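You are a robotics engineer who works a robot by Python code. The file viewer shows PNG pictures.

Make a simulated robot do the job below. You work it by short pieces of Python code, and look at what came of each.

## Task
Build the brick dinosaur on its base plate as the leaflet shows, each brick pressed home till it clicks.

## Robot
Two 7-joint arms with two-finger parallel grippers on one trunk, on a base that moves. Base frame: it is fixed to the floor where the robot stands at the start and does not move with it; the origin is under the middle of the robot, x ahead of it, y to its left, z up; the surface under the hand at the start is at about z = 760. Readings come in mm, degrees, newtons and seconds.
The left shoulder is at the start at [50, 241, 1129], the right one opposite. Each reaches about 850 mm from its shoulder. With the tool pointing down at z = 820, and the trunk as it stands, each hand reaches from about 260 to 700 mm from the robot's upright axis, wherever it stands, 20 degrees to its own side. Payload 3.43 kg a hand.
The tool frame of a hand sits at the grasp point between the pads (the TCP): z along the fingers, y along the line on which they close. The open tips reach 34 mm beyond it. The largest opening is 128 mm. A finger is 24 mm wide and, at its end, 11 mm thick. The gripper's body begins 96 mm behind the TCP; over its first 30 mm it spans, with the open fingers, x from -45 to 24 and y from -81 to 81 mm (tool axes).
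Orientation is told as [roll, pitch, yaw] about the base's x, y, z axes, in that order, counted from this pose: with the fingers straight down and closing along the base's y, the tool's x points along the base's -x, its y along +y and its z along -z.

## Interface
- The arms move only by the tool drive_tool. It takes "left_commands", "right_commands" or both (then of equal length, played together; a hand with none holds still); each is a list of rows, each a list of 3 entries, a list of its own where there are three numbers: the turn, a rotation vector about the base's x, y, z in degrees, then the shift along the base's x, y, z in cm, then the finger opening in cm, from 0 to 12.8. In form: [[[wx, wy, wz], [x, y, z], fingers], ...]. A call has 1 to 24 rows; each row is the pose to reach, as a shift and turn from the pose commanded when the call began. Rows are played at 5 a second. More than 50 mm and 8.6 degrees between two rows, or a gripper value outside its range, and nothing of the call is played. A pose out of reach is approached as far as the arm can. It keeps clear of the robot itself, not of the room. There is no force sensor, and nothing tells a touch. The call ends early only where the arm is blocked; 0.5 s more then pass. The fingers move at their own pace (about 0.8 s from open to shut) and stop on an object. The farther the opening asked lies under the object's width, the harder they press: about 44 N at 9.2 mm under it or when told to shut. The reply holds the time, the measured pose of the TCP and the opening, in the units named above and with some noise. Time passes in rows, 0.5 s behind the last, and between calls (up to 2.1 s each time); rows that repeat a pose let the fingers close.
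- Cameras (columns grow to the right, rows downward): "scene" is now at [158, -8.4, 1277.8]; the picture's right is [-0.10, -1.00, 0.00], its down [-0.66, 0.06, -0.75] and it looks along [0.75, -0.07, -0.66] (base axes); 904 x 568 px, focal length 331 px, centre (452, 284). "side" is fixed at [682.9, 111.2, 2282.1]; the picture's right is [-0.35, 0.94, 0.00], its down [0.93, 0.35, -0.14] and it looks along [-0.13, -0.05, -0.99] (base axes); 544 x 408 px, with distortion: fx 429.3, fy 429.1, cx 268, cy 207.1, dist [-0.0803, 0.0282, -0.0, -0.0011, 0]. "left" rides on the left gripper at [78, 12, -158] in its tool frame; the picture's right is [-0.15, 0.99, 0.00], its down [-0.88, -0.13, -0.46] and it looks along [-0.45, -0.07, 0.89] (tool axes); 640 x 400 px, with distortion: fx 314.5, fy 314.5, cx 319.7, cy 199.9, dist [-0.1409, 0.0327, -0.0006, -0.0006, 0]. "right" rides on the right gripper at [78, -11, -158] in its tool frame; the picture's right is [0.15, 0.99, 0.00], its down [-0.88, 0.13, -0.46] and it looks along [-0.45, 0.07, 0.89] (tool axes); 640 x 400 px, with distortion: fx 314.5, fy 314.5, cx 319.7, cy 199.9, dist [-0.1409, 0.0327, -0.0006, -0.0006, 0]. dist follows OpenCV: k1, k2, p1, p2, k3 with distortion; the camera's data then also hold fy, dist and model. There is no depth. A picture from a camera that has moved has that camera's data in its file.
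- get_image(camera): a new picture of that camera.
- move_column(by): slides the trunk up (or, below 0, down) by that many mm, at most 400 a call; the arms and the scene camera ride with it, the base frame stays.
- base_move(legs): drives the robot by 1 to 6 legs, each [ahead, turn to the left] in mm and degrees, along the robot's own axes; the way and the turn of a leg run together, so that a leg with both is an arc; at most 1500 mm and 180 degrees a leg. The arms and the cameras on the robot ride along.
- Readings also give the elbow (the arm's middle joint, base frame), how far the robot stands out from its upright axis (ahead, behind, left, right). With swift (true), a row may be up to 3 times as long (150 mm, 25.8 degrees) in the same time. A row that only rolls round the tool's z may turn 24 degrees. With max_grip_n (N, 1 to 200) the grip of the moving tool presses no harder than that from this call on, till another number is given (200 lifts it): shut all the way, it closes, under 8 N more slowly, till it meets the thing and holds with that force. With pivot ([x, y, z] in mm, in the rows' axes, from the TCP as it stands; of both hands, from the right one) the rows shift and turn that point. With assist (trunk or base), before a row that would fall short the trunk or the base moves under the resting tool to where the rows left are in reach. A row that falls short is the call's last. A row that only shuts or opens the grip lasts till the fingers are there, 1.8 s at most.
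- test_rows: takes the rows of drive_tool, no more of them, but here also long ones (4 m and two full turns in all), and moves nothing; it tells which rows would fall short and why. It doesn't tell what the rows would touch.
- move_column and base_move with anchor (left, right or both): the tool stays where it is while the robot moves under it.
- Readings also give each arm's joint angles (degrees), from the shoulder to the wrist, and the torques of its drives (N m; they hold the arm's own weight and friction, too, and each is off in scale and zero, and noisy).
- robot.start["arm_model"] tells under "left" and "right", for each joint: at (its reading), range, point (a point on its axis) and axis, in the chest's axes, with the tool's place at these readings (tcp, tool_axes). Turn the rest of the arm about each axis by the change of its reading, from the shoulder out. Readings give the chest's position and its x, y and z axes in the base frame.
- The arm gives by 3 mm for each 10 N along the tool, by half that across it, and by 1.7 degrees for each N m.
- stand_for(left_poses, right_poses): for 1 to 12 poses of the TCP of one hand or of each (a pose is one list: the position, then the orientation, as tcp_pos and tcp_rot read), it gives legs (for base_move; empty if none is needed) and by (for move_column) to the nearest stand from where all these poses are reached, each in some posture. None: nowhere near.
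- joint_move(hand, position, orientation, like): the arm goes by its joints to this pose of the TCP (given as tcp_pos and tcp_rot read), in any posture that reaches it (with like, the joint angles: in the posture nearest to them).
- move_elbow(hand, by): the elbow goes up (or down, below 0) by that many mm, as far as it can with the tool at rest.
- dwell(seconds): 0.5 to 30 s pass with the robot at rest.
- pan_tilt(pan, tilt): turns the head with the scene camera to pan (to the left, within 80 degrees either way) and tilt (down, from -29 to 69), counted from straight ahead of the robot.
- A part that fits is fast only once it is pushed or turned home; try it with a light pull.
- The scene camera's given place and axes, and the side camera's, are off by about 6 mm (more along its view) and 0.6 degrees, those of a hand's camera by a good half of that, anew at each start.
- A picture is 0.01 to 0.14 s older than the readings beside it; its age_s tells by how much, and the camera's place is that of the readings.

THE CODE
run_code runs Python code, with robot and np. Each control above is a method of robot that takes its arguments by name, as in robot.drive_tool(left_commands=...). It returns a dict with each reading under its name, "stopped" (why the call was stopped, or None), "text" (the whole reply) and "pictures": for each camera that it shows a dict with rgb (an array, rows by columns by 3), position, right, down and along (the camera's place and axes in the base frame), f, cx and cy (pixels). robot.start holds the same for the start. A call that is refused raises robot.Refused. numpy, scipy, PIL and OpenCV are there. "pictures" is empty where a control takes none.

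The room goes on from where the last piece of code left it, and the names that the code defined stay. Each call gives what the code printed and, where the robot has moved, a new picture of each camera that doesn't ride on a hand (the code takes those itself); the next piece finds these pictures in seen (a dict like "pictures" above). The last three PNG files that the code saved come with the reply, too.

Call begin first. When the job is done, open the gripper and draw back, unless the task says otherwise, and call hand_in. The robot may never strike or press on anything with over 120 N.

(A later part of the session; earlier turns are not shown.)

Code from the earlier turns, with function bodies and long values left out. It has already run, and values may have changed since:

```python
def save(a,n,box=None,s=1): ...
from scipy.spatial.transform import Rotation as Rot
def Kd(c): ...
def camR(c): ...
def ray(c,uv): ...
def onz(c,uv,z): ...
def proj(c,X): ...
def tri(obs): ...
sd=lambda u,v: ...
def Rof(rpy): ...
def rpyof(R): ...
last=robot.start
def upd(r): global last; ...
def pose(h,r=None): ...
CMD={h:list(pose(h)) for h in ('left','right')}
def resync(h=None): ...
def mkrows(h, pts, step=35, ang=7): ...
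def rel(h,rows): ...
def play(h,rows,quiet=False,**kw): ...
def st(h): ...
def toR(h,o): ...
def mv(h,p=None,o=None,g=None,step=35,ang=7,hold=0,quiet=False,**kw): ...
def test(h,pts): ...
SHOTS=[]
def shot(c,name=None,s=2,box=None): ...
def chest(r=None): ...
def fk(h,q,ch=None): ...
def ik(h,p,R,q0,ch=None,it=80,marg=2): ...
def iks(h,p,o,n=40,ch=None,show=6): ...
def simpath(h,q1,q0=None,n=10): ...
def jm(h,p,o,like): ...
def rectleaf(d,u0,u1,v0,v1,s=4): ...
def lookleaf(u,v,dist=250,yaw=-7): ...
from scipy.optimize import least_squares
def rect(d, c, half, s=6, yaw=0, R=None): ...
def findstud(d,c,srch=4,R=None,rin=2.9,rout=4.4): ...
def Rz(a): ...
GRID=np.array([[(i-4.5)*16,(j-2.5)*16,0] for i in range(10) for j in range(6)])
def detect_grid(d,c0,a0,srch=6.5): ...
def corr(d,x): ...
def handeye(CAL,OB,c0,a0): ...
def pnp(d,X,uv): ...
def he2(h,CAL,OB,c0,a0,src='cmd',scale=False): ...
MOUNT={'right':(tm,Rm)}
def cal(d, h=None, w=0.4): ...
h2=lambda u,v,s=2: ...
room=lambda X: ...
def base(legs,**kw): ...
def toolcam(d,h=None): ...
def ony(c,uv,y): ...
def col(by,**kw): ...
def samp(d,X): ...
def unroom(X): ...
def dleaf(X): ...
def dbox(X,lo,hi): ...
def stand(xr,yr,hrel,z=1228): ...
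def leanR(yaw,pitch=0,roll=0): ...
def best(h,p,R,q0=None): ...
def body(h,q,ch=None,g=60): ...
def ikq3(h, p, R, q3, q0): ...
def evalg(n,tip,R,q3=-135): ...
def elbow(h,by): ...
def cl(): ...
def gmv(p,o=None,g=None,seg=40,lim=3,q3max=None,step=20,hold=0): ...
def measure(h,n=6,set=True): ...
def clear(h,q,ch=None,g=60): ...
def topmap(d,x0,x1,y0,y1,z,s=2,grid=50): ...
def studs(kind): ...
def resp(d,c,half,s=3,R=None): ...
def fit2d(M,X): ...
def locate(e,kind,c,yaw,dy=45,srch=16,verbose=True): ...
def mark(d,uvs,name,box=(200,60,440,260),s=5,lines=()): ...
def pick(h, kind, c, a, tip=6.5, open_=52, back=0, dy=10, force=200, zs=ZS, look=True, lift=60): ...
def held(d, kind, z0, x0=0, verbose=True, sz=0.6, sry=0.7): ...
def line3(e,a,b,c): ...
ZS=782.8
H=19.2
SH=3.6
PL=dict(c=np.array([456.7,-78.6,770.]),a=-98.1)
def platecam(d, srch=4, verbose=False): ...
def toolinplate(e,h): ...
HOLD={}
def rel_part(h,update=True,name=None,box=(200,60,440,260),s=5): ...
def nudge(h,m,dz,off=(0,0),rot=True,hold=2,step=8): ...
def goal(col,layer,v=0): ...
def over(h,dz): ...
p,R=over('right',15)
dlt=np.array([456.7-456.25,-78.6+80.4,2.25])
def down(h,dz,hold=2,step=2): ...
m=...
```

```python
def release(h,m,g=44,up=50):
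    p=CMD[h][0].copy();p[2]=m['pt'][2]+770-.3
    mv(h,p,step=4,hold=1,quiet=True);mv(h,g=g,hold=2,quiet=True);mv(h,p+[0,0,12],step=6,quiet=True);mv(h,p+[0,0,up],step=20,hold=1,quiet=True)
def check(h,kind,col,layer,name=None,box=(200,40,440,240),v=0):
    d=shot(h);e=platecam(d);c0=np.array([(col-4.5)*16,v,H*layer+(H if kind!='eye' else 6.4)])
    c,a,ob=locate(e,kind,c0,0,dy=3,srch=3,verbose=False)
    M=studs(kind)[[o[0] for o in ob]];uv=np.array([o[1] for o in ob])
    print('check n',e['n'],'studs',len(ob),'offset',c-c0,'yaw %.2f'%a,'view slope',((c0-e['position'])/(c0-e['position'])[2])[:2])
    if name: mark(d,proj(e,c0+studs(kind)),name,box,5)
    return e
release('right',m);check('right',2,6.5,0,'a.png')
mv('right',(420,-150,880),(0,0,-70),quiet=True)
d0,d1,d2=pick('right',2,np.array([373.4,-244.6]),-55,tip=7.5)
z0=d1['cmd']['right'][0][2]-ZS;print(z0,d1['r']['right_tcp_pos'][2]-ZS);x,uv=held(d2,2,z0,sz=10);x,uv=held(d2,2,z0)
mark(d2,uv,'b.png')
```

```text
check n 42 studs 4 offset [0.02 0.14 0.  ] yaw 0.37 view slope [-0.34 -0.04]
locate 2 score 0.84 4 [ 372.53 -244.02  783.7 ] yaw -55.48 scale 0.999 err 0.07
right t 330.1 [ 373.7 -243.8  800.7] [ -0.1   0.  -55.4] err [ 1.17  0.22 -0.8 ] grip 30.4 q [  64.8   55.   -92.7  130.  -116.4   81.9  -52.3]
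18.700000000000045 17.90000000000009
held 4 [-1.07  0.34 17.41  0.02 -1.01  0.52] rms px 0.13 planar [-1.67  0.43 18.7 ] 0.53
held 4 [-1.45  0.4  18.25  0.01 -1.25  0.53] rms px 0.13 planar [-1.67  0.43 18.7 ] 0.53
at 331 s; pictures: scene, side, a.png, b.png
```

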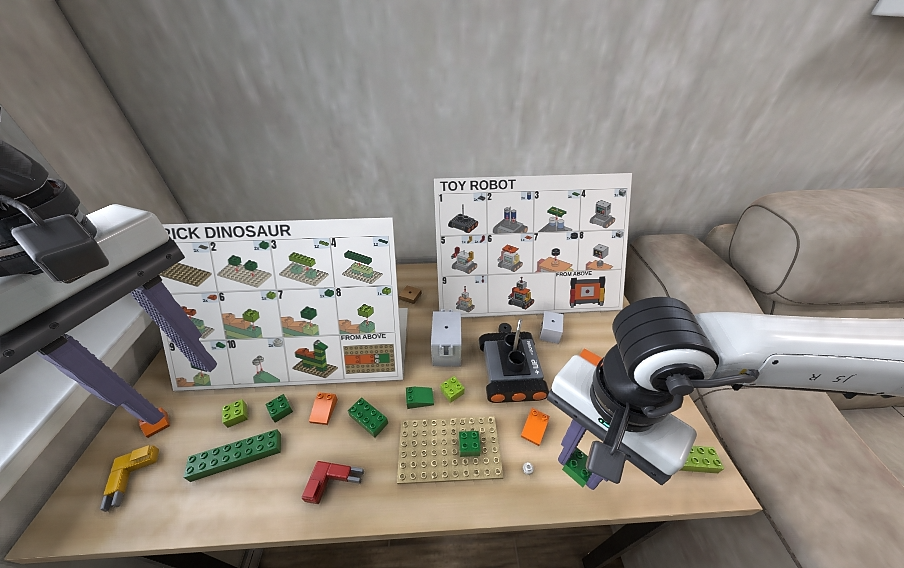

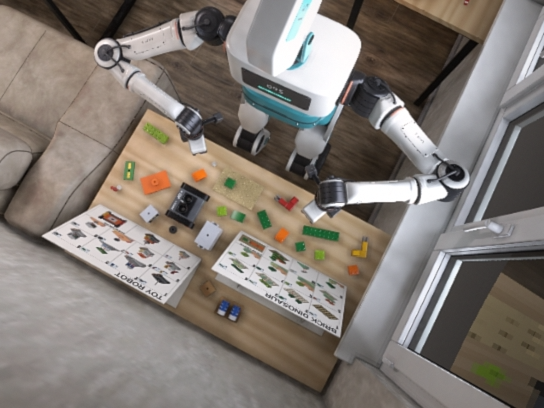

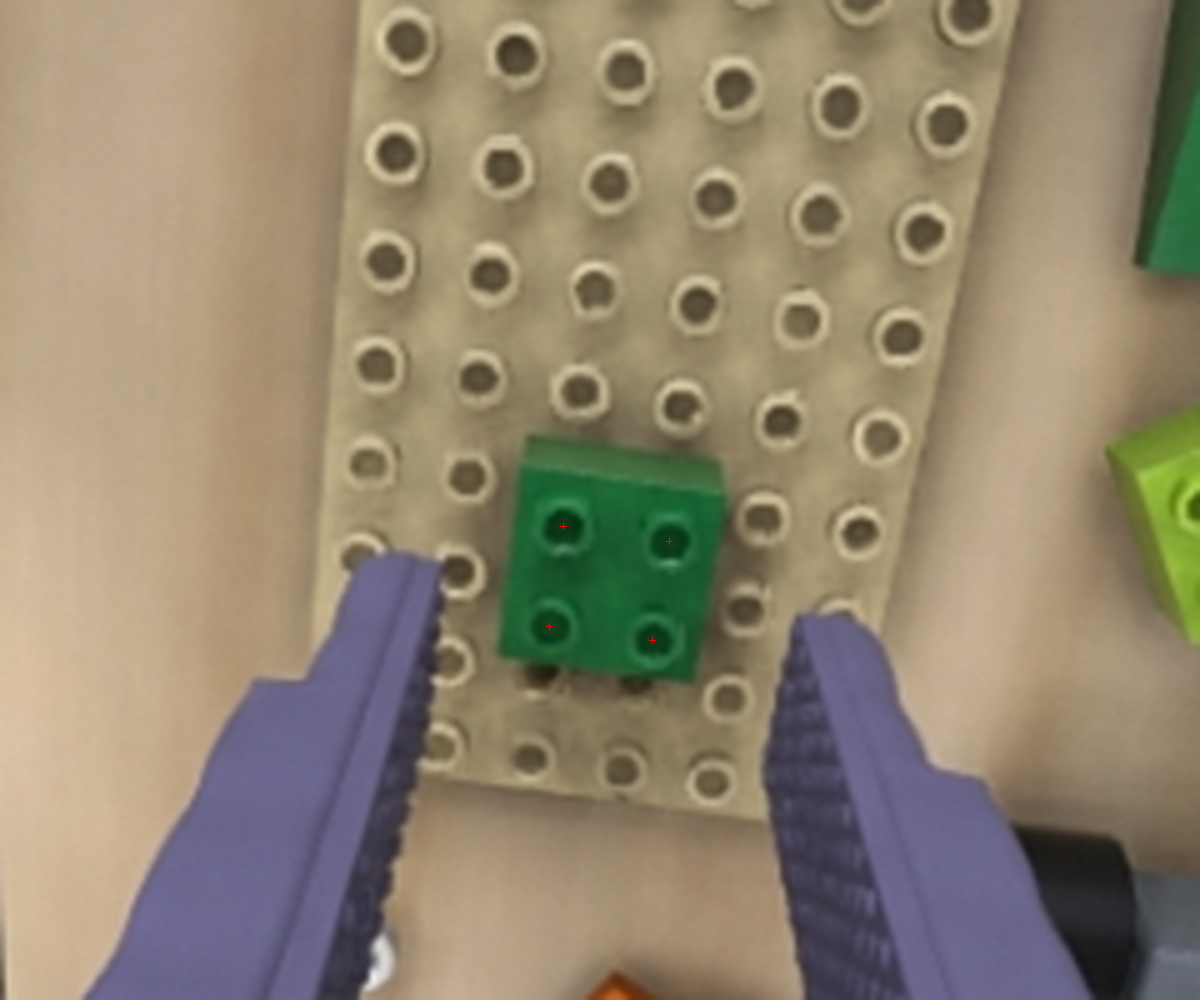

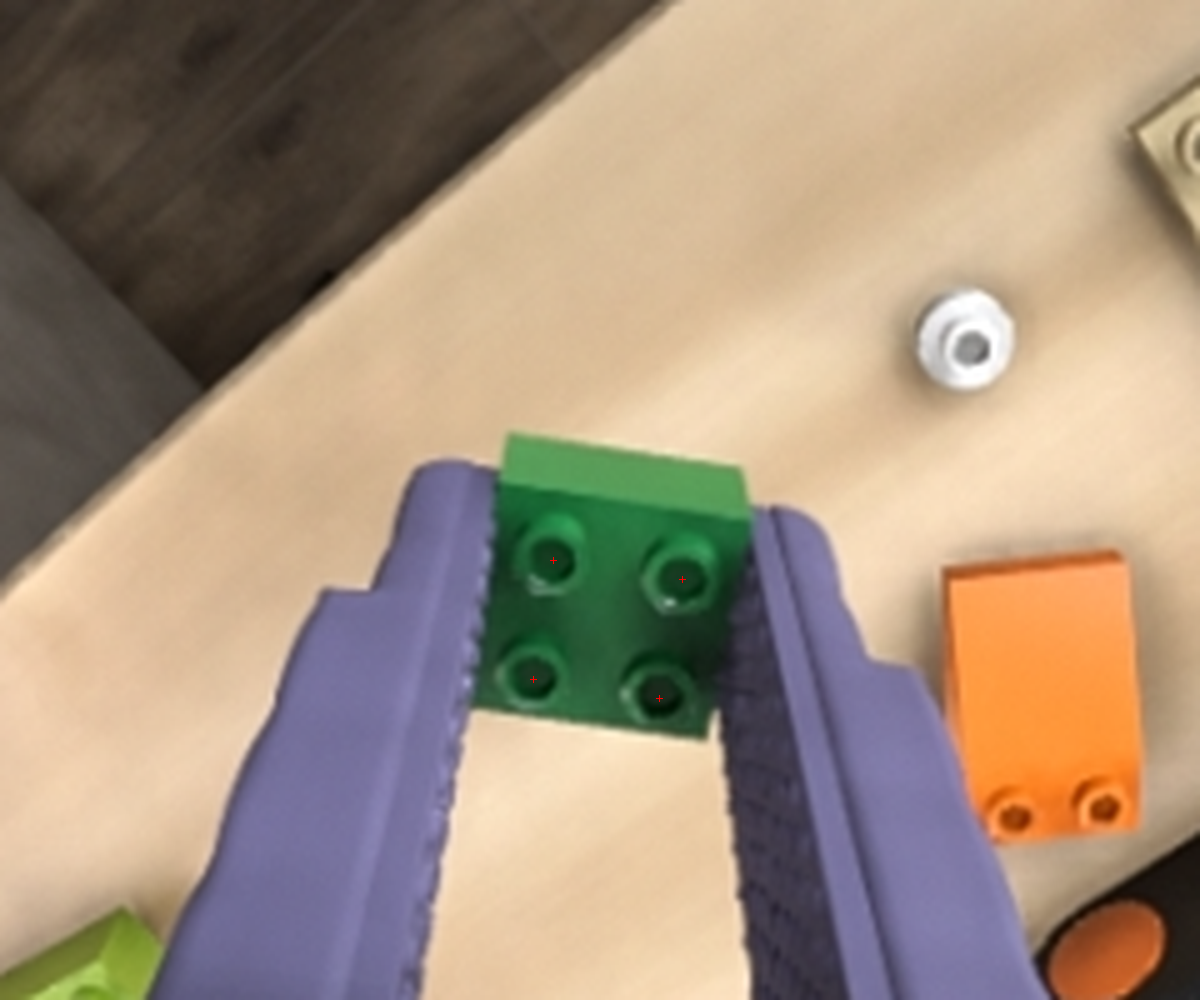

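```python
pick.__defaults__=tuple(782.8 if v==783.7 else v for v in pick.__defaults__)
held.__defaults__=(0,True,.6,.4)
def approach(h,dz=(14,7,5),off=(0,0),tol=.3,name='a.png',high=45):
    p,R=over(h,high);p=p+Rz(PL['a'])@np.r_[off,0]
    if CMD[h][0][2]<p[2]: mv(h,np.r_[CMD[h][0][:2],p[2]],quiet=True)
    mv(h,np.r_[p[:2],max(p[2],CMD[h][0][2])],R,quiet=True)
    mv(h,p-[0,0,high-dz[0]],R,hold=2,step=20,quiet=True)
    m=rel_part(h)
    for z in dz[1:]:
        nudge(h,m,z,off);m=rel_part(h,name=name)
    for i in range(3):
        if np.abs(m['err'][:2]-off).max()<tol: break
        nudge(h,m,dz[-1],off,rot=np.abs(m['rv']).max()>.45);m=rel_part(h,name=name)
    return m
def press(h,m,defl=10,name='a.png',stepz=2.5):
    b=CMD[h][0][2]-(m['pt'][2]+770)
    for i in range(12):
        df=m['pt'][2]+770+b-CMD[h][0][2]
        if df>defl-.7: break
        down(h,min(stepz,defl-df+.2));m=rel_part(h,update=False,name=name)
        if np.abs(m['err'][:2]).max()>1.3 or np.abs(m['rv']).max()>2.5: print('OFF');break
    print('deflection %.1f'%(m['pt'][2]+770+b-CMD[h][0][2]),np.array(last[h+'_joint torques']));return m
HOLD['right']=dict(kind=2,z0=18.3,x0=-1.4,rel=0,goal=goal(2.5,0),sz=.4)
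m=approach('right');m=press('right',m)
```

```text
n 18 rms 0.09 | bottom err [ 0.25 -0.48 12.39] rot [-0.11 -0.27  0.15] | hand [-1.23  0.19 18.03 -0.17 -0.26  0.02] | tcp z 819.62 cmd 821.50 meas 820.3 | plate [457.1  -78.19] -98.04
n 17 rms 0.13 | bottom err [ 0.1  -0.66  7.43] rot [-0.07 -0.17  0.16] | hand [-1.26  0.2  18.07 -0.13 -0.2   0.05] | tcp z 814.70 cmd 816.11 meas 815.1 | plate [457.65 -78.21] -98.23
n 16 rms 0.10 | bottom err [-0.07  0.07  4.98] rot [ 0.01  0.31 -0.42] | hand [-1.25  0.21 18.11 -0.12 -0.26  0.09] | tcp z 812.30 cmd 813.68 meas 812.9 | plate [457.79 -78.27] -97.86
n 17 rms 0.12 | bottom err [0.63 0.1  2.67] rot [-0.07  0.31 -0.22] | hand [-1.3   0.21 18.12 -0.11 -0.19 -0.05] | tcp z 810.00 cmd 811.18 meas 810.7 | plate [457.8  -77.59] -97.92
n 16 rms 0.09 | bottom err [0.59 0.08 1.96] rot [-0.12  0.35  0.2 ] | hand [-1.31  0.21 18.14 -0.12 -0.17 -0.08] | tcp z 809.32 cmd 808.68 meas 809.8 | plate [457.6 -77.6] -98.31
n 19 rms 0.12 | bottom err [0.58 0.02 1.54] rot [0.09 0.33 0.07] | hand [-1.28  0.2  18.12 -0.12 -0.2  -0.01] | tcp z 808.88 cmd 806.18 meas 809.4 | plate [457.71 -77.61] -98.25
n 19 rms 0.11 | bottom err [ 0.65  0.06 -0.61] rot [0.01 0.21 0.13] | hand [-1.28  0.21 18.13 -0.11 -0.22 -0.03] | tcp z 806.73 cmd 803.68 meas 807.3 | plate [457.65 -77.56] -98.28
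n 17 rms 0.09 | bottom err [ 0.64  0.08 -0.9 ] rot [-0.16  0.18  0.25] | hand [-1.3   0.22 18.11 -0.11 -0.18 -0.12] | tcp z 806.42 cmd 801.18 meas 807.1 | plate [457.61 -77.58] -98.31
n 17 rms 0.08 | bottom err [ 0.65  0.07 -0.93] rot [-0.15  0.13  0.24] | hand [-1.31  0.2  18.11 -0.11 -0.2  -0.13] | tcp z 806.38 cmd 798.68 meas 807.0 | plate [457.61 -77.58] -98.30
n 18 rms 0.09 | bottom err [ 0.63  0.05 -0.91] rot [-0.18  0.14  0.2 ] | hand [-1.29  0.19 18.09 -0.12 -0.2  -0.1 ] | tcp z 806.39 cmd 797.57 meas 807.0 | plate [457.63 -77.59] -98.28
deflection 10.2 [ 4.8  -0.46  0.61 -0.53 -0.31 -0.47  0.  ]
at 342 s; pictures: scene, side, a.png
```

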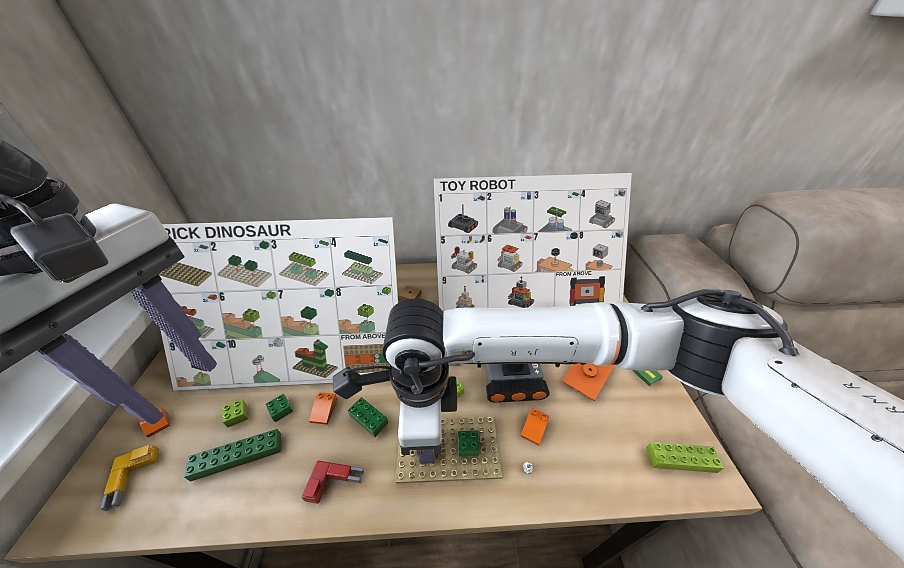

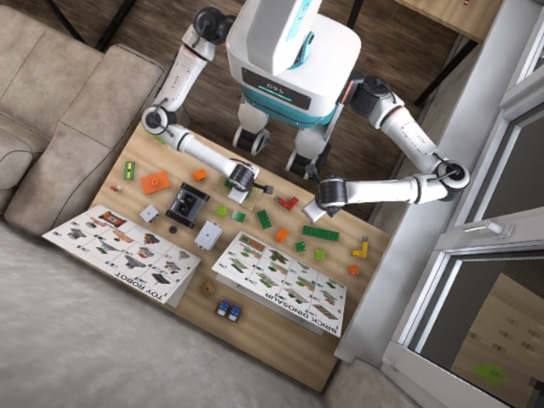

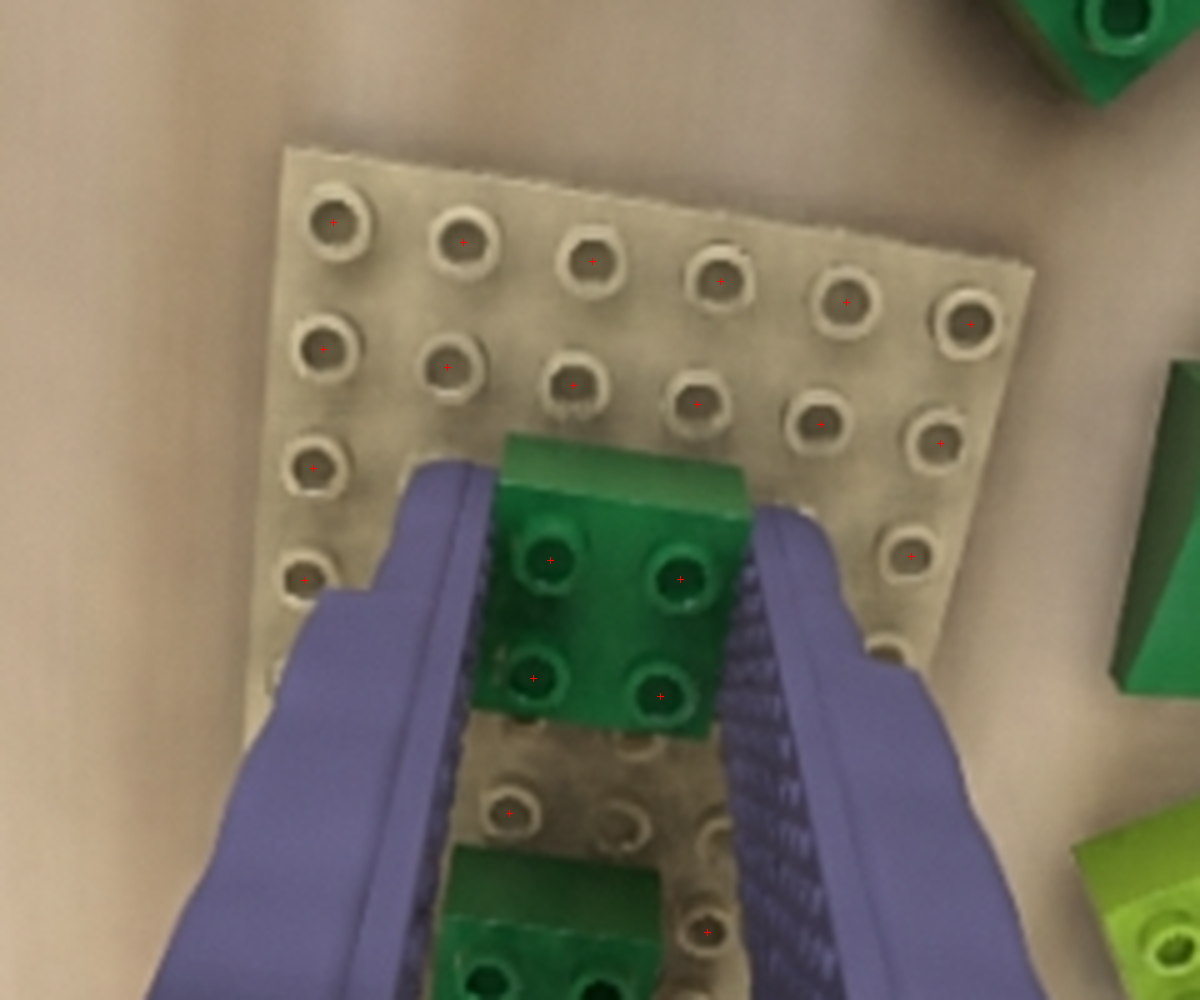

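```python
release('right',m);check('right',2,2.5,0,'a.png')
mv('right',(420,-250,880),(0,0,-100),quiet=True)
mv('right',(372,-425,860),(0,0,-100),g=56,hold=2)
d=shot('right');c,a,ob=locate(cal(d),6,np.array([370,-433,ZS]),-102,dy=12,srch=7)
mark(d,[o[1] for o in ob],'b.png')
```

```text
check n 31 studs 4 offset [0.09 0.14 0.  ] yaw -0.39 view slope [-0.35 -0.05]
right t 348.9 [ 371.2 -427.9  855.4] [  0.    0.1 -99.7] err [-0.8 -2.9 -4.6] grip 56.6 q [  62.8   87.3  -78.7  124.9 -100.1   77.6  -46.8]
locate 6 score 0.68 12 [ 372.09 -433.92  782.8 ] yaw -105.18 scale 1.024 err 1.11
at 349 s; pictures: scene, side, a.png, b.png
```

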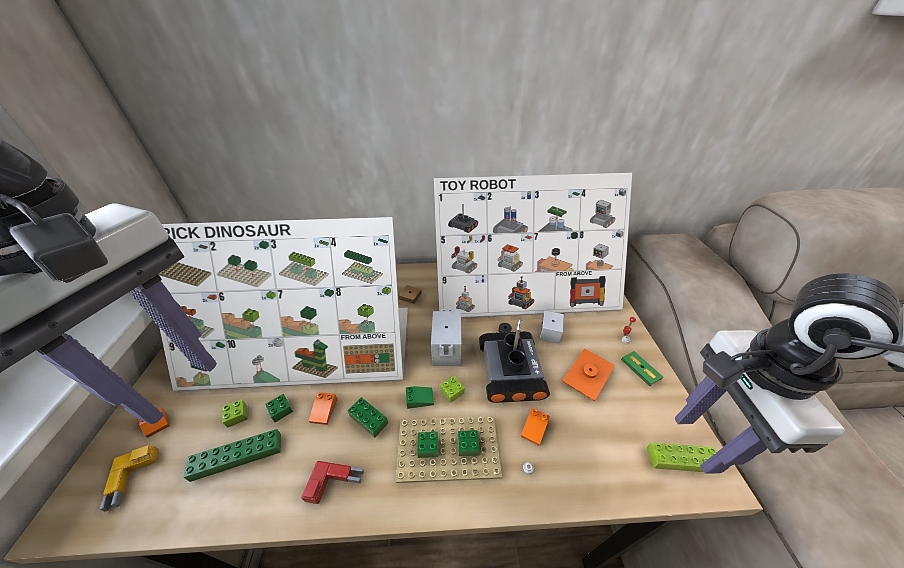

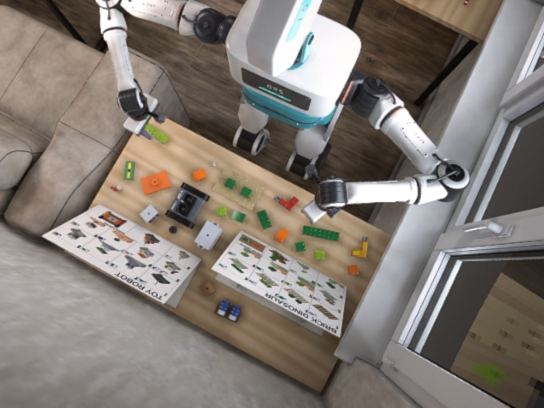

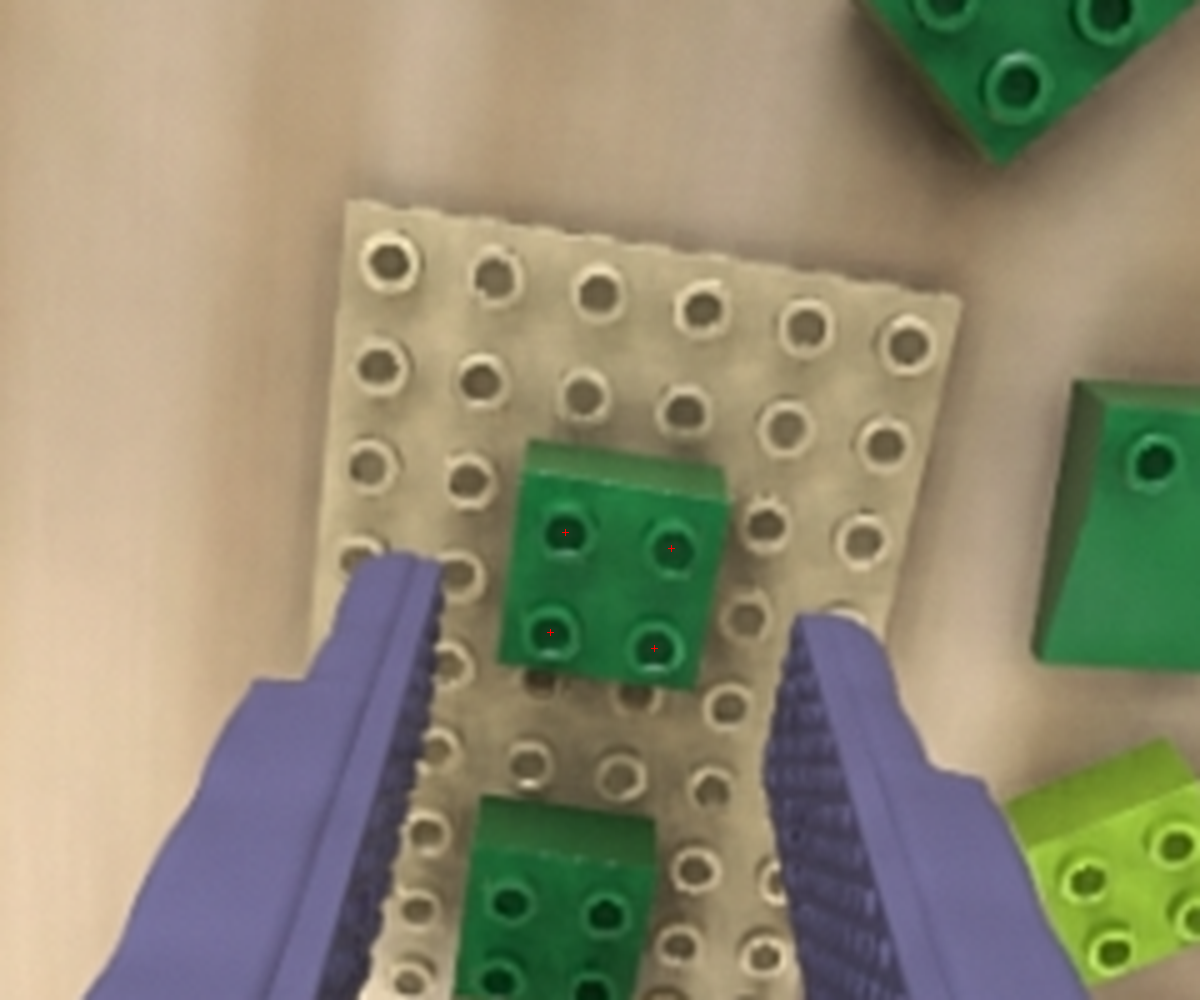

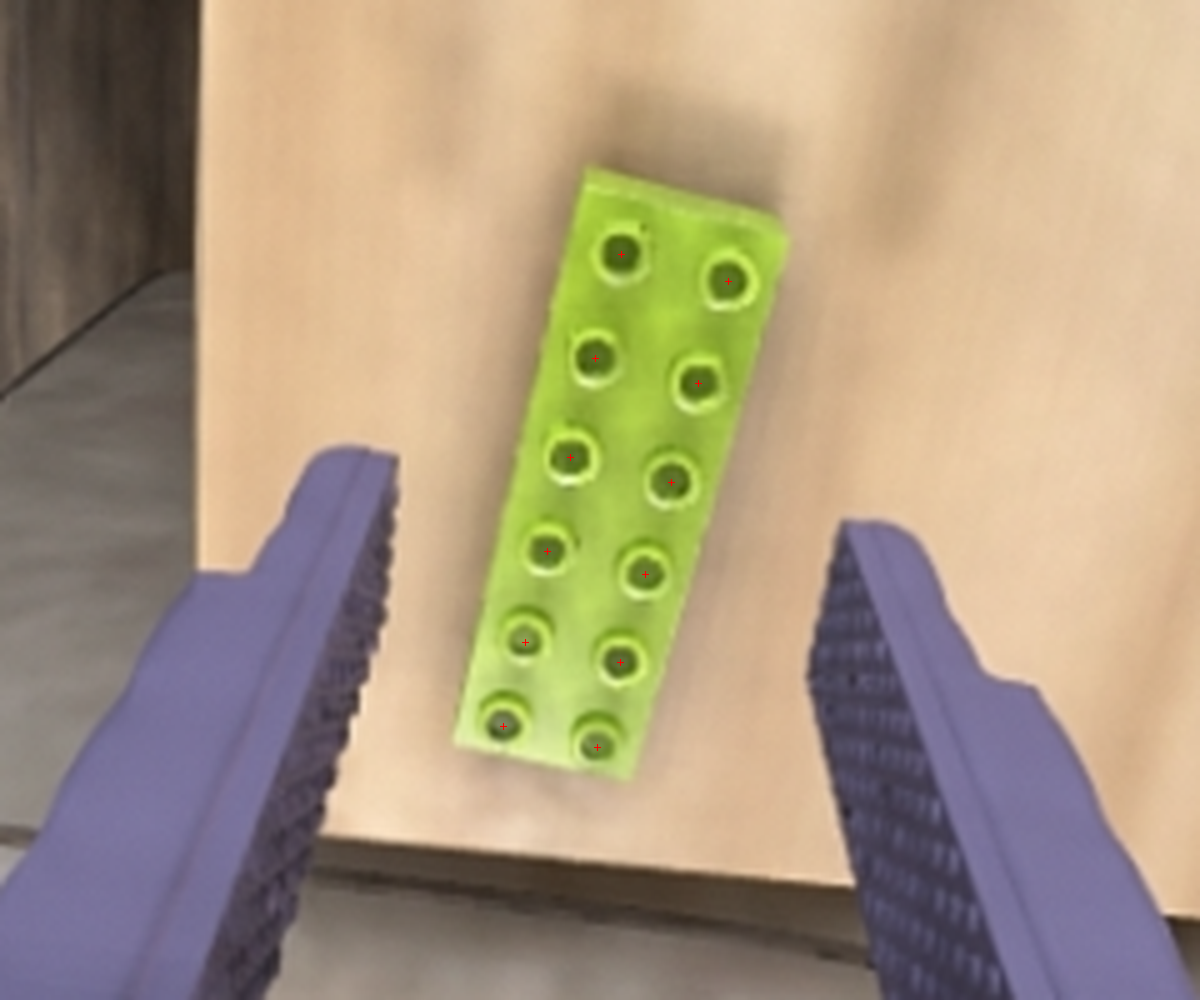

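```python
for s_ in SHOTS[-32:]:
    print(s_['i'],s_['r']['t'],s_['cmd']['right'][0],pose('right',s_['r'])[0]-s_['cmd']['right'][0],s_['r']['chest position'])
upd(robot.dwell(seconds=2));st('right');print(last['text'])
```

```text
63 308.3 [ 384.1  -332.55  800.5 ] [0.7  0.95 1.5 ] [83.0, -18.5, 1173.4]
64 309.8 [ 384.1  -332.55  860.5 ] [-1.1   0.15  1.5 ] [85.2, -17.7, 1168.8]
65 312.4 [ 452.3  -109.49  823.5 ] [0.1  0.89 3.  ] [83.3, -18.1, 1170.0]
66 313.3 [ 451.6  -111.63  812.79] [0.1  1.83 2.41] [83.4, -18.1, 1170.0]
67 313.3 [ 452.05 -109.83  815.04] [-0.35  0.03  0.16] [83.4, -18.1, 1170.0]
68 314.0 [ 451.88 -110.15  814.08] [-0.18 -0.95 -0.58] [83.3, -18.0, 1170.0]
69 314.7 [ 451.95 -110.44  813.87] [ 0.25 -0.06 -0.47] [83.3, -18.0, 1170.0]
70 315.4 [ 451.95 -110.44  811.87] [ 0.05 -0.76  1.03] [83.2, -18.0, 1170.1]
71 316.1 [ 451.95 -110.44  809.87] [-0.05 -0.66  2.73] [83.1, -18.1, 1170.1]
72 316.8 [ 451.95 -110.44  807.87] [-0.05 -0.36  2.93] [82.7, -18.0, 1170.1]
73 317.5 [ 451.95 -110.44  805.87] [-0.55  0.44  3.03] [82.9, -18.0, 1170.0]
74 318.2 [ 451.95 -110.44  804.07] [-0.45  0.54  4.83] [82.6, -18.6, 1171.3]
75 318.9 [ 451.95 -110.44  802.27] [-0.45  0.64  6.53] [82.3, -18.5, 1171.3]
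76 319.6 [ 451.95 -110.44  800.47] [-0.45  0.64  8.33] [82.1, -18.4, 1171.3]
77 320.3 [ 451.95 -110.44  798.67] [-0.45  0.84 10.13] [82.1, -18.5, 1171.3]
78 323.9 [ 451.95 -110.44  858.23] [ 1.15 -0.46 -1.03] [82.5, -18.4, 1168.9]
79 326.8 [ 373.4 -244.6  841.5] [ 0.5 -0.2  0.3] [82.6, -18.2, 1168.9]
80 328.5 [ 372.53 -244.02  801.5 ] [ 1.17  0.22 -0.9 ] [83.9, -18.6, 1171.1]
81 330.1 [ 372.53 -244.02  801.5 ] [ 1.17  0.22 -0.8 ] [83.9, -18.6, 1171.1]
82 331.3 [ 372.53 -244.02  861.5 ] [ 0.27  0.22 -2.3 ] [83.9, -18.5, 1171.1]
83 334.1 [461.03 -45.34 821.5 ] [ 0.67 -0.96 -1.2 ] [83.0, -17.9, 1170.3]
84 334.8 [461.43 -45.34 816.11] [-1.33 -0.86 -1.01] [83.0, -17.9, 1170.3]
85 335.5 [462.04 -45.44 813.68] [-0.64 -1.16 -0.78] [83.0, -17.8, 1170.3]
86 336.4 [462.04 -45.44 811.18] [-1.24 -1.06 -0.48] [83.0, -17.9, 1170.3]
87 337.3 [462.04 -45.44 808.68] [-0.14  0.84  1.12] [82.5, -17.9, 1170.4]
88 338.2 [462.04 -45.44 806.18] [-0.24  0.84  3.22] [83.0, -17.7, 1170.7]
89 339.1 [462.04 -45.44 803.68] [0.16 0.54 3.62] [83.0, -17.7, 1170.7]
90 340.0 [462.04 -45.44 801.18] [0.26 0.64 5.92] [82.8, -17.5, 1170.8]
91 340.9 [462.04 -45.44 798.68] [0.26 0.64 8.32] [82.0, -18.4, 1170.0]
92 341.6 [462.04 -45.44 797.57] [0.26 0.64 9.43] [82.0, -18.4, 1169.9]
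93 345.5 [462.04 -45.44 856.09] [ 0.86 -0.76 -1.49] [83.6, -18.8, 1170.8]
94 348.9 [ 372. -425.  860.] [-0.8 -2.9 -4.6] [83.7, -18.7, 1170.8]
right t 350.9 [ 371.3 -427.6  855.6] [  0.    0.  -99.7] err [-0.7 -2.6 -4.4] grip 56.6 q [  62.8   87.2  -78.7  124.9 -100.2   77.7  -46.6]
t: 350.9
left_tcp_pos: [468.4, 198.8, 1039.9]
left_tcp_rot: [0.0, -0.1, 59.8]
left_grip_width: 50.3
left_joint angles: [116.8, 60.6, -99.8, 121.9, -71.8, 94.8, -54.2]
left_joint torques: [7.51, -2.85, 4.59, -2.43, 0.04, 0.09, 0.05]
left_elbow: [330.8, 463.6, 1242.7]
right_tcp_pos: [371.3, -427.6, 855.6]
right_tcp_rot: [0.0, 0.0, -99.7]
right_grip_width: 56.6
right_joint angles: [62.8, 87.2, -78.7, 124.9, -100.2, 77.7, -46.6]
right_joint torques: [4.39, 5.78, 5.85, 0.31, 0.14, 0.0, -0.01]
right_elbow: [116.2, -575.6, 1160.7]
trunk travel left (down, up): [-342.0, 59.0]
robot x, y, heading: [83.3, -15.2, -5.1]
stands out: [433.0, 280.0, 565.0, 612.0]
chest position: [83.5, -18.8, 1170.8]
chest axes: [[0.9962, -0.0874, 0.0], [0.0874, 0.9962, 0.0], [0.0, 0.0, 1.0]]
head pan, tilt: [-5.5, 41.4]
at 351 s; pictures: scene, side
```

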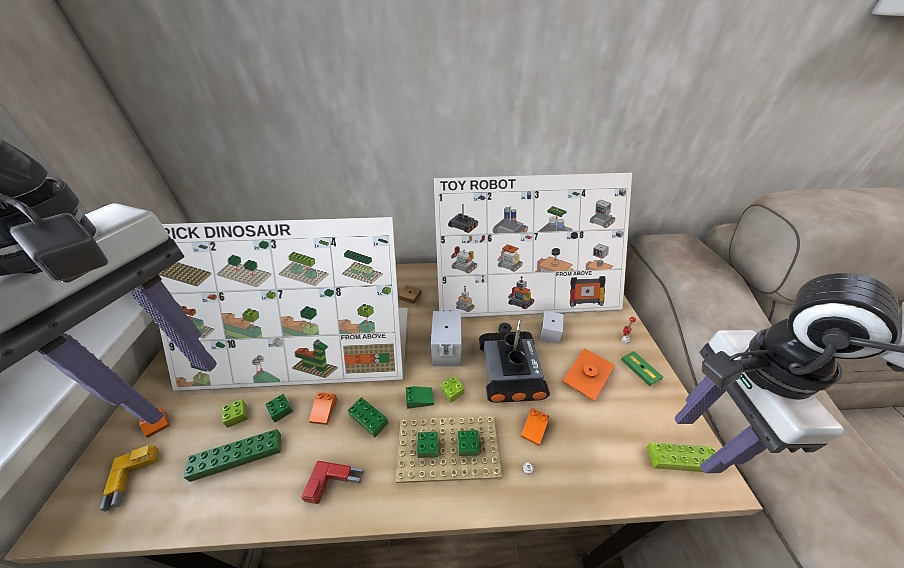

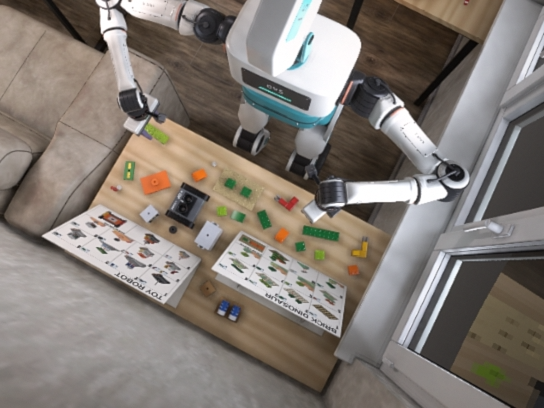

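```python
def calm(d,h=None):
    h=h or d['cam'];tm,Rm=MOUNT[h];p,R=pose(h,d['r']);e=dict(d)
    e['position']=p+R@tm;Q=R@Rm;e['right'],e['down'],e['along']=Q.T;return e
def pick(h,kind,c,a,tip=7.5,open_=52,back=0,dy=10,force=200,zs=782.8,look=True,lift=60,srch=6,pitch=0,hover=40):
    R=leanR(a,pitch);p=np.r_[c[:2],760+tip]+Rof((0,0,a))[:,0]*back-R[:,2]*34
    mv(h,p+[0,0,hover],R,g=open_,hold=2,quiet=True,max_grip_n=force)
    if look:
        d=shot(h);c,a2,_=locate(calm(d),kind,np.r_[c[:2],zs],a,dy=dy,srch=srch)
        if kind not in('eye',): a=a2
        R=leanR(a,pitch);p=np.r_[c[:2],760+tip]+Rof((0,0,a))[:,0]*back-R[:,2]*34
    e1=pose(h)[0]-CMD[h][0]
    mv(h,p+[0,0,22]-e1,R,quiet=True,hold=1);e2=pose(h)[0]-CMD[h][0]
    mv(h,p+[0,0,5]-(e1+e2)/2,R,step=9,quiet=True,hold=1);e3=pose(h)[0]-CMD[h][0]
    mv(h,p-(e2+2*e3)/3,R,step=5,hold=2,quiet=True)
    d0=shot(h);print('at',pose(h)[0]-p,e1,e2,e3)
    mv(h,g=0,hold=3); d1=shot(h)
    z0=(d0['r'][h+'_tcp_pos'][2]*2+CMD[h][0][2]+(e2[2]+2*e3[2])/3)/3-zs
    mv(h,CMD[h][0]+[0,0,lift],step=15,hold=1,quiet=True); d2=shot(h)
    return d0,d1,d2,z0
c,a,ob=locate(calm(SHOTS[-1]),6,np.array([370,-433,ZS]),-104,dy=5,srch=7)
d0,d1,d2,z0=pick('right',6,c,a);print(z0)
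for d in (d0,d1,d2): x,uv=held(d,6,z0,sz=10)
mark(d2,uv,'b.png',(200,60,440,280))
```

```text
locate 6 score 0.81 12 [ 371.39 -434.95  782.8 ] yaw -104.88 scale 1.003 err 0.26
locate 6 score 0.80 12 [ 372.74 -434.18  782.8 ] yaw -104.89 scale 0.997 err 0.22
at [-0.24  0.58  1.  ] [ 1.41 -1.85 -4.2 ] [ 2.17 -0.88 -2.8 ] [ 0.25 -0.19 -2.5 ]
right t 355.8 [ 372.5 -433.5  802.4] [   0.     0.1 -104.6] err [ 0.65  0.26 -1.7 ] grip 30.4 q [  56.9   84.6  -82.5  120.2 -106.    69.8  -42.2]
19.366666666666674
held 12 [ 0.17 -0.26 18.03 -0.05 -0.18  0.27] rms px 0.08 planar [-0.44 -0.18 19.37] 0.27
held 12 [-0.12  0.25 18.05 -0.   -0.36 -1.01] rms px 0.07 planar [-0.74  0.34 19.37] -1.04
held 12 [-0.1   0.24 18.04  0.03 -0.32 -0.97] rms px 0.07 planar [-0.72  0.33 19.37] -1.0
at 357 s; pictures: scene, side, b.png
```

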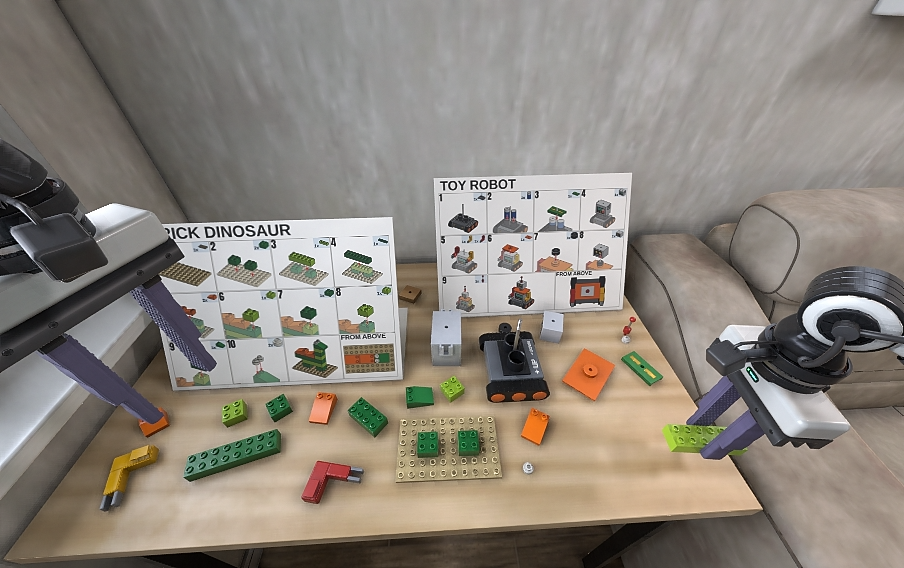

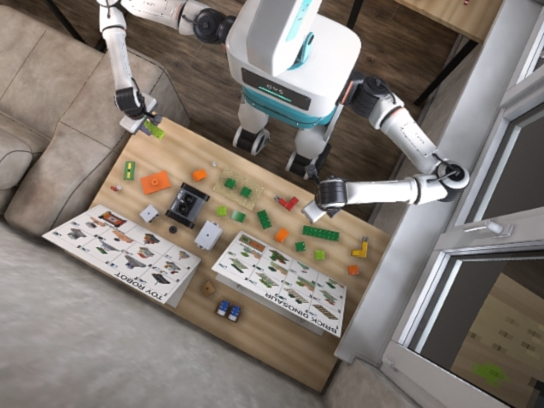

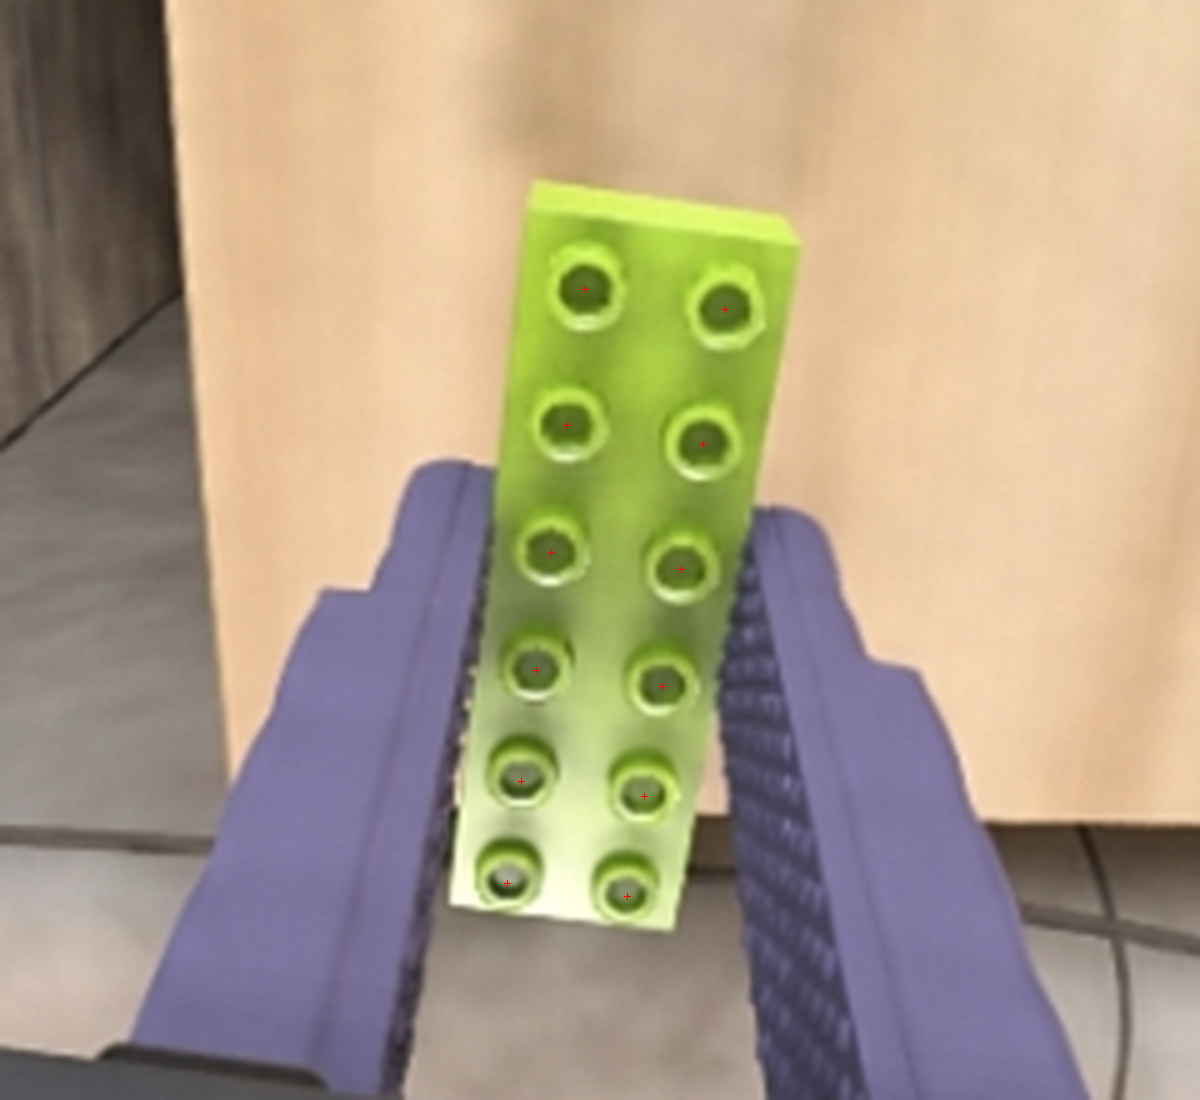

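```python
HOLD['right']=dict(kind=6,z0=18.3,x0=-.2,rel=0,goal=goal(4.5,1),sz=.6)
mv('right',(400,-330,880),quiet=True)
m=approach('right')
if np.abs(m['err'][:2]).max()<.5 and np.abs(m['rv']).max()<.6: m=press('right',m,defl=12)
```

```text
n 27 rms 0.16 | bottom err [ 1.24 -0.97 13.06] rot [ 0.07 -0.85  1.22] | hand [ 0.    0.16 18.36 -0.14 -0.44 -0.79] | tcp z 839.81 cmd 840.70 meas 839.3 | plate [459.13 -77.24] -98.29
n 24 rms 0.17 | bottom err [0.34 0.49 7.03] rot [0.33 0.44 0.23] | hand [ 0.02  0.15 18.31 -0.15 -0.43 -0.78] | tcp z 833.73 cmd 834.65 meas 833.7 | plate [458.75 -76.76] -98.52
n 26 rms 0.16 | bottom err [-0.81  0.54  5.31] rot [-0.46 -0.04 -0.27] | hand [ 0.01  0.15 18.34 -0.13 -0.38 -0.78] | tcp z 832.05 cmd 832.62 meas 833.2 | plate [458.04 -77.48] -98.26
n 26 rms 0.14 | bottom err [ 0.15 -0.36  4.31] rot [ 0.02 -0.03  0.19] | hand [ 0.04  0.16 18.28 -0.16 -0.4  -0.78] | tcp z 830.99 cmd 832.31 meas 831.8 | plate [458.43 -77.36] -98.45
n 26 rms 0.19 | bottom err [0.28 0.52 5.14] rot [ 0.02 -0.07  0.15] | hand [ 0.04  0.15 18.26 -0.15 -0.36 -0.76] | tcp z 831.80 cmd 833.00 meas 832.1 | plate [457.96 -77.  ] -98.43
n 24 rms 0.13 | bottom err [ 0.04 -0.43  5.16] rot [0.12 0.15 0.21] | hand [ 0.06  0.16 18.21 -0.17 -0.31 -0.77] | tcp z 831.77 cmd 832.86 meas 832.4 | plate [458.42 -76.97] -98.49
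n 27 rms 0.16 | bottom err [0.21 0.01 3.45] rot [ 0.08  0.27 -0.06] | hand [ 0.05  0.15 18.23 -0.16 -0.33 -0.73] | tcp z 830.08 cmd 830.36 meas 831.7 | plate [457.99 -76.73] -98.26
n 27 rms 0.16 | bottom err [0.2  0.08 3.27] rot [ 0.06  0.08 -0.05] | hand [ 0.04  0.16 18.25 -0.2  -0.36 -0.72] | tcp z 829.91 cmd 827.86 meas 831.5 | plate [457.93 -76.77] -98.27
n 26 rms 0.15 | bottom err [0.11 0.05 3.18] rot [ 0.24 -0.1  -0.02] | hand [ 0.04  0.16 18.25 -0.21 -0.36 -0.71] | tcp z 829.83 cmd 825.36 meas 831.3 | plate [457.97 -76.9 ] -98.31
n 25 rms 0.15 | bottom err [-0.05  0.08  2.87] rot [ 0.16  0.04 -0.05] | hand [ 0.04  0.15 18.28 -0.16 -0.31 -0.68] | tcp z 829.55 cmd 822.86 meas 829.1 | plate [457.89 -77.02] -98.30
n 23 rms 0.11 | bottom err [-0.11  0.03  0.16] rot [ 0.27 -0.03 -0.05] | hand [ 0.08  0.15 18.17 -0.13 -0.33 -0.65] | tcp z 826.73 cmd 820.36 meas 826.9 | plate [457.94 -77.05] -98.34
n 24 rms 0.11 | bottom err [-0.11  0.02  0.13] rot [ 0.28 -0.03 -0.04] | hand [ 0.09  0.15 18.17 -0.14 -0.34 -0.65] | tcp z 826.69 cmd 817.86 meas 826.8 | plate [457.95 -77.05] -98.36
n 15 rms 0.30 | bottom err [ 1.34  0.1  -7.19] rot [-0.52  6.76 -0.1 ] | hand [ 0.1   0.15 18.12 -0.12 -0.33 -0.63] | tcp z 819.02 cmd 815.58 meas 826.8 | plate [458.11 -74.77] -98.32
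OFF
deflection 4.5 [ 3.77 -1.61 -0.36 -1.13 -0.33 -0.84 -0.04]
at 371 s; pictures: scene, side, a.png
```

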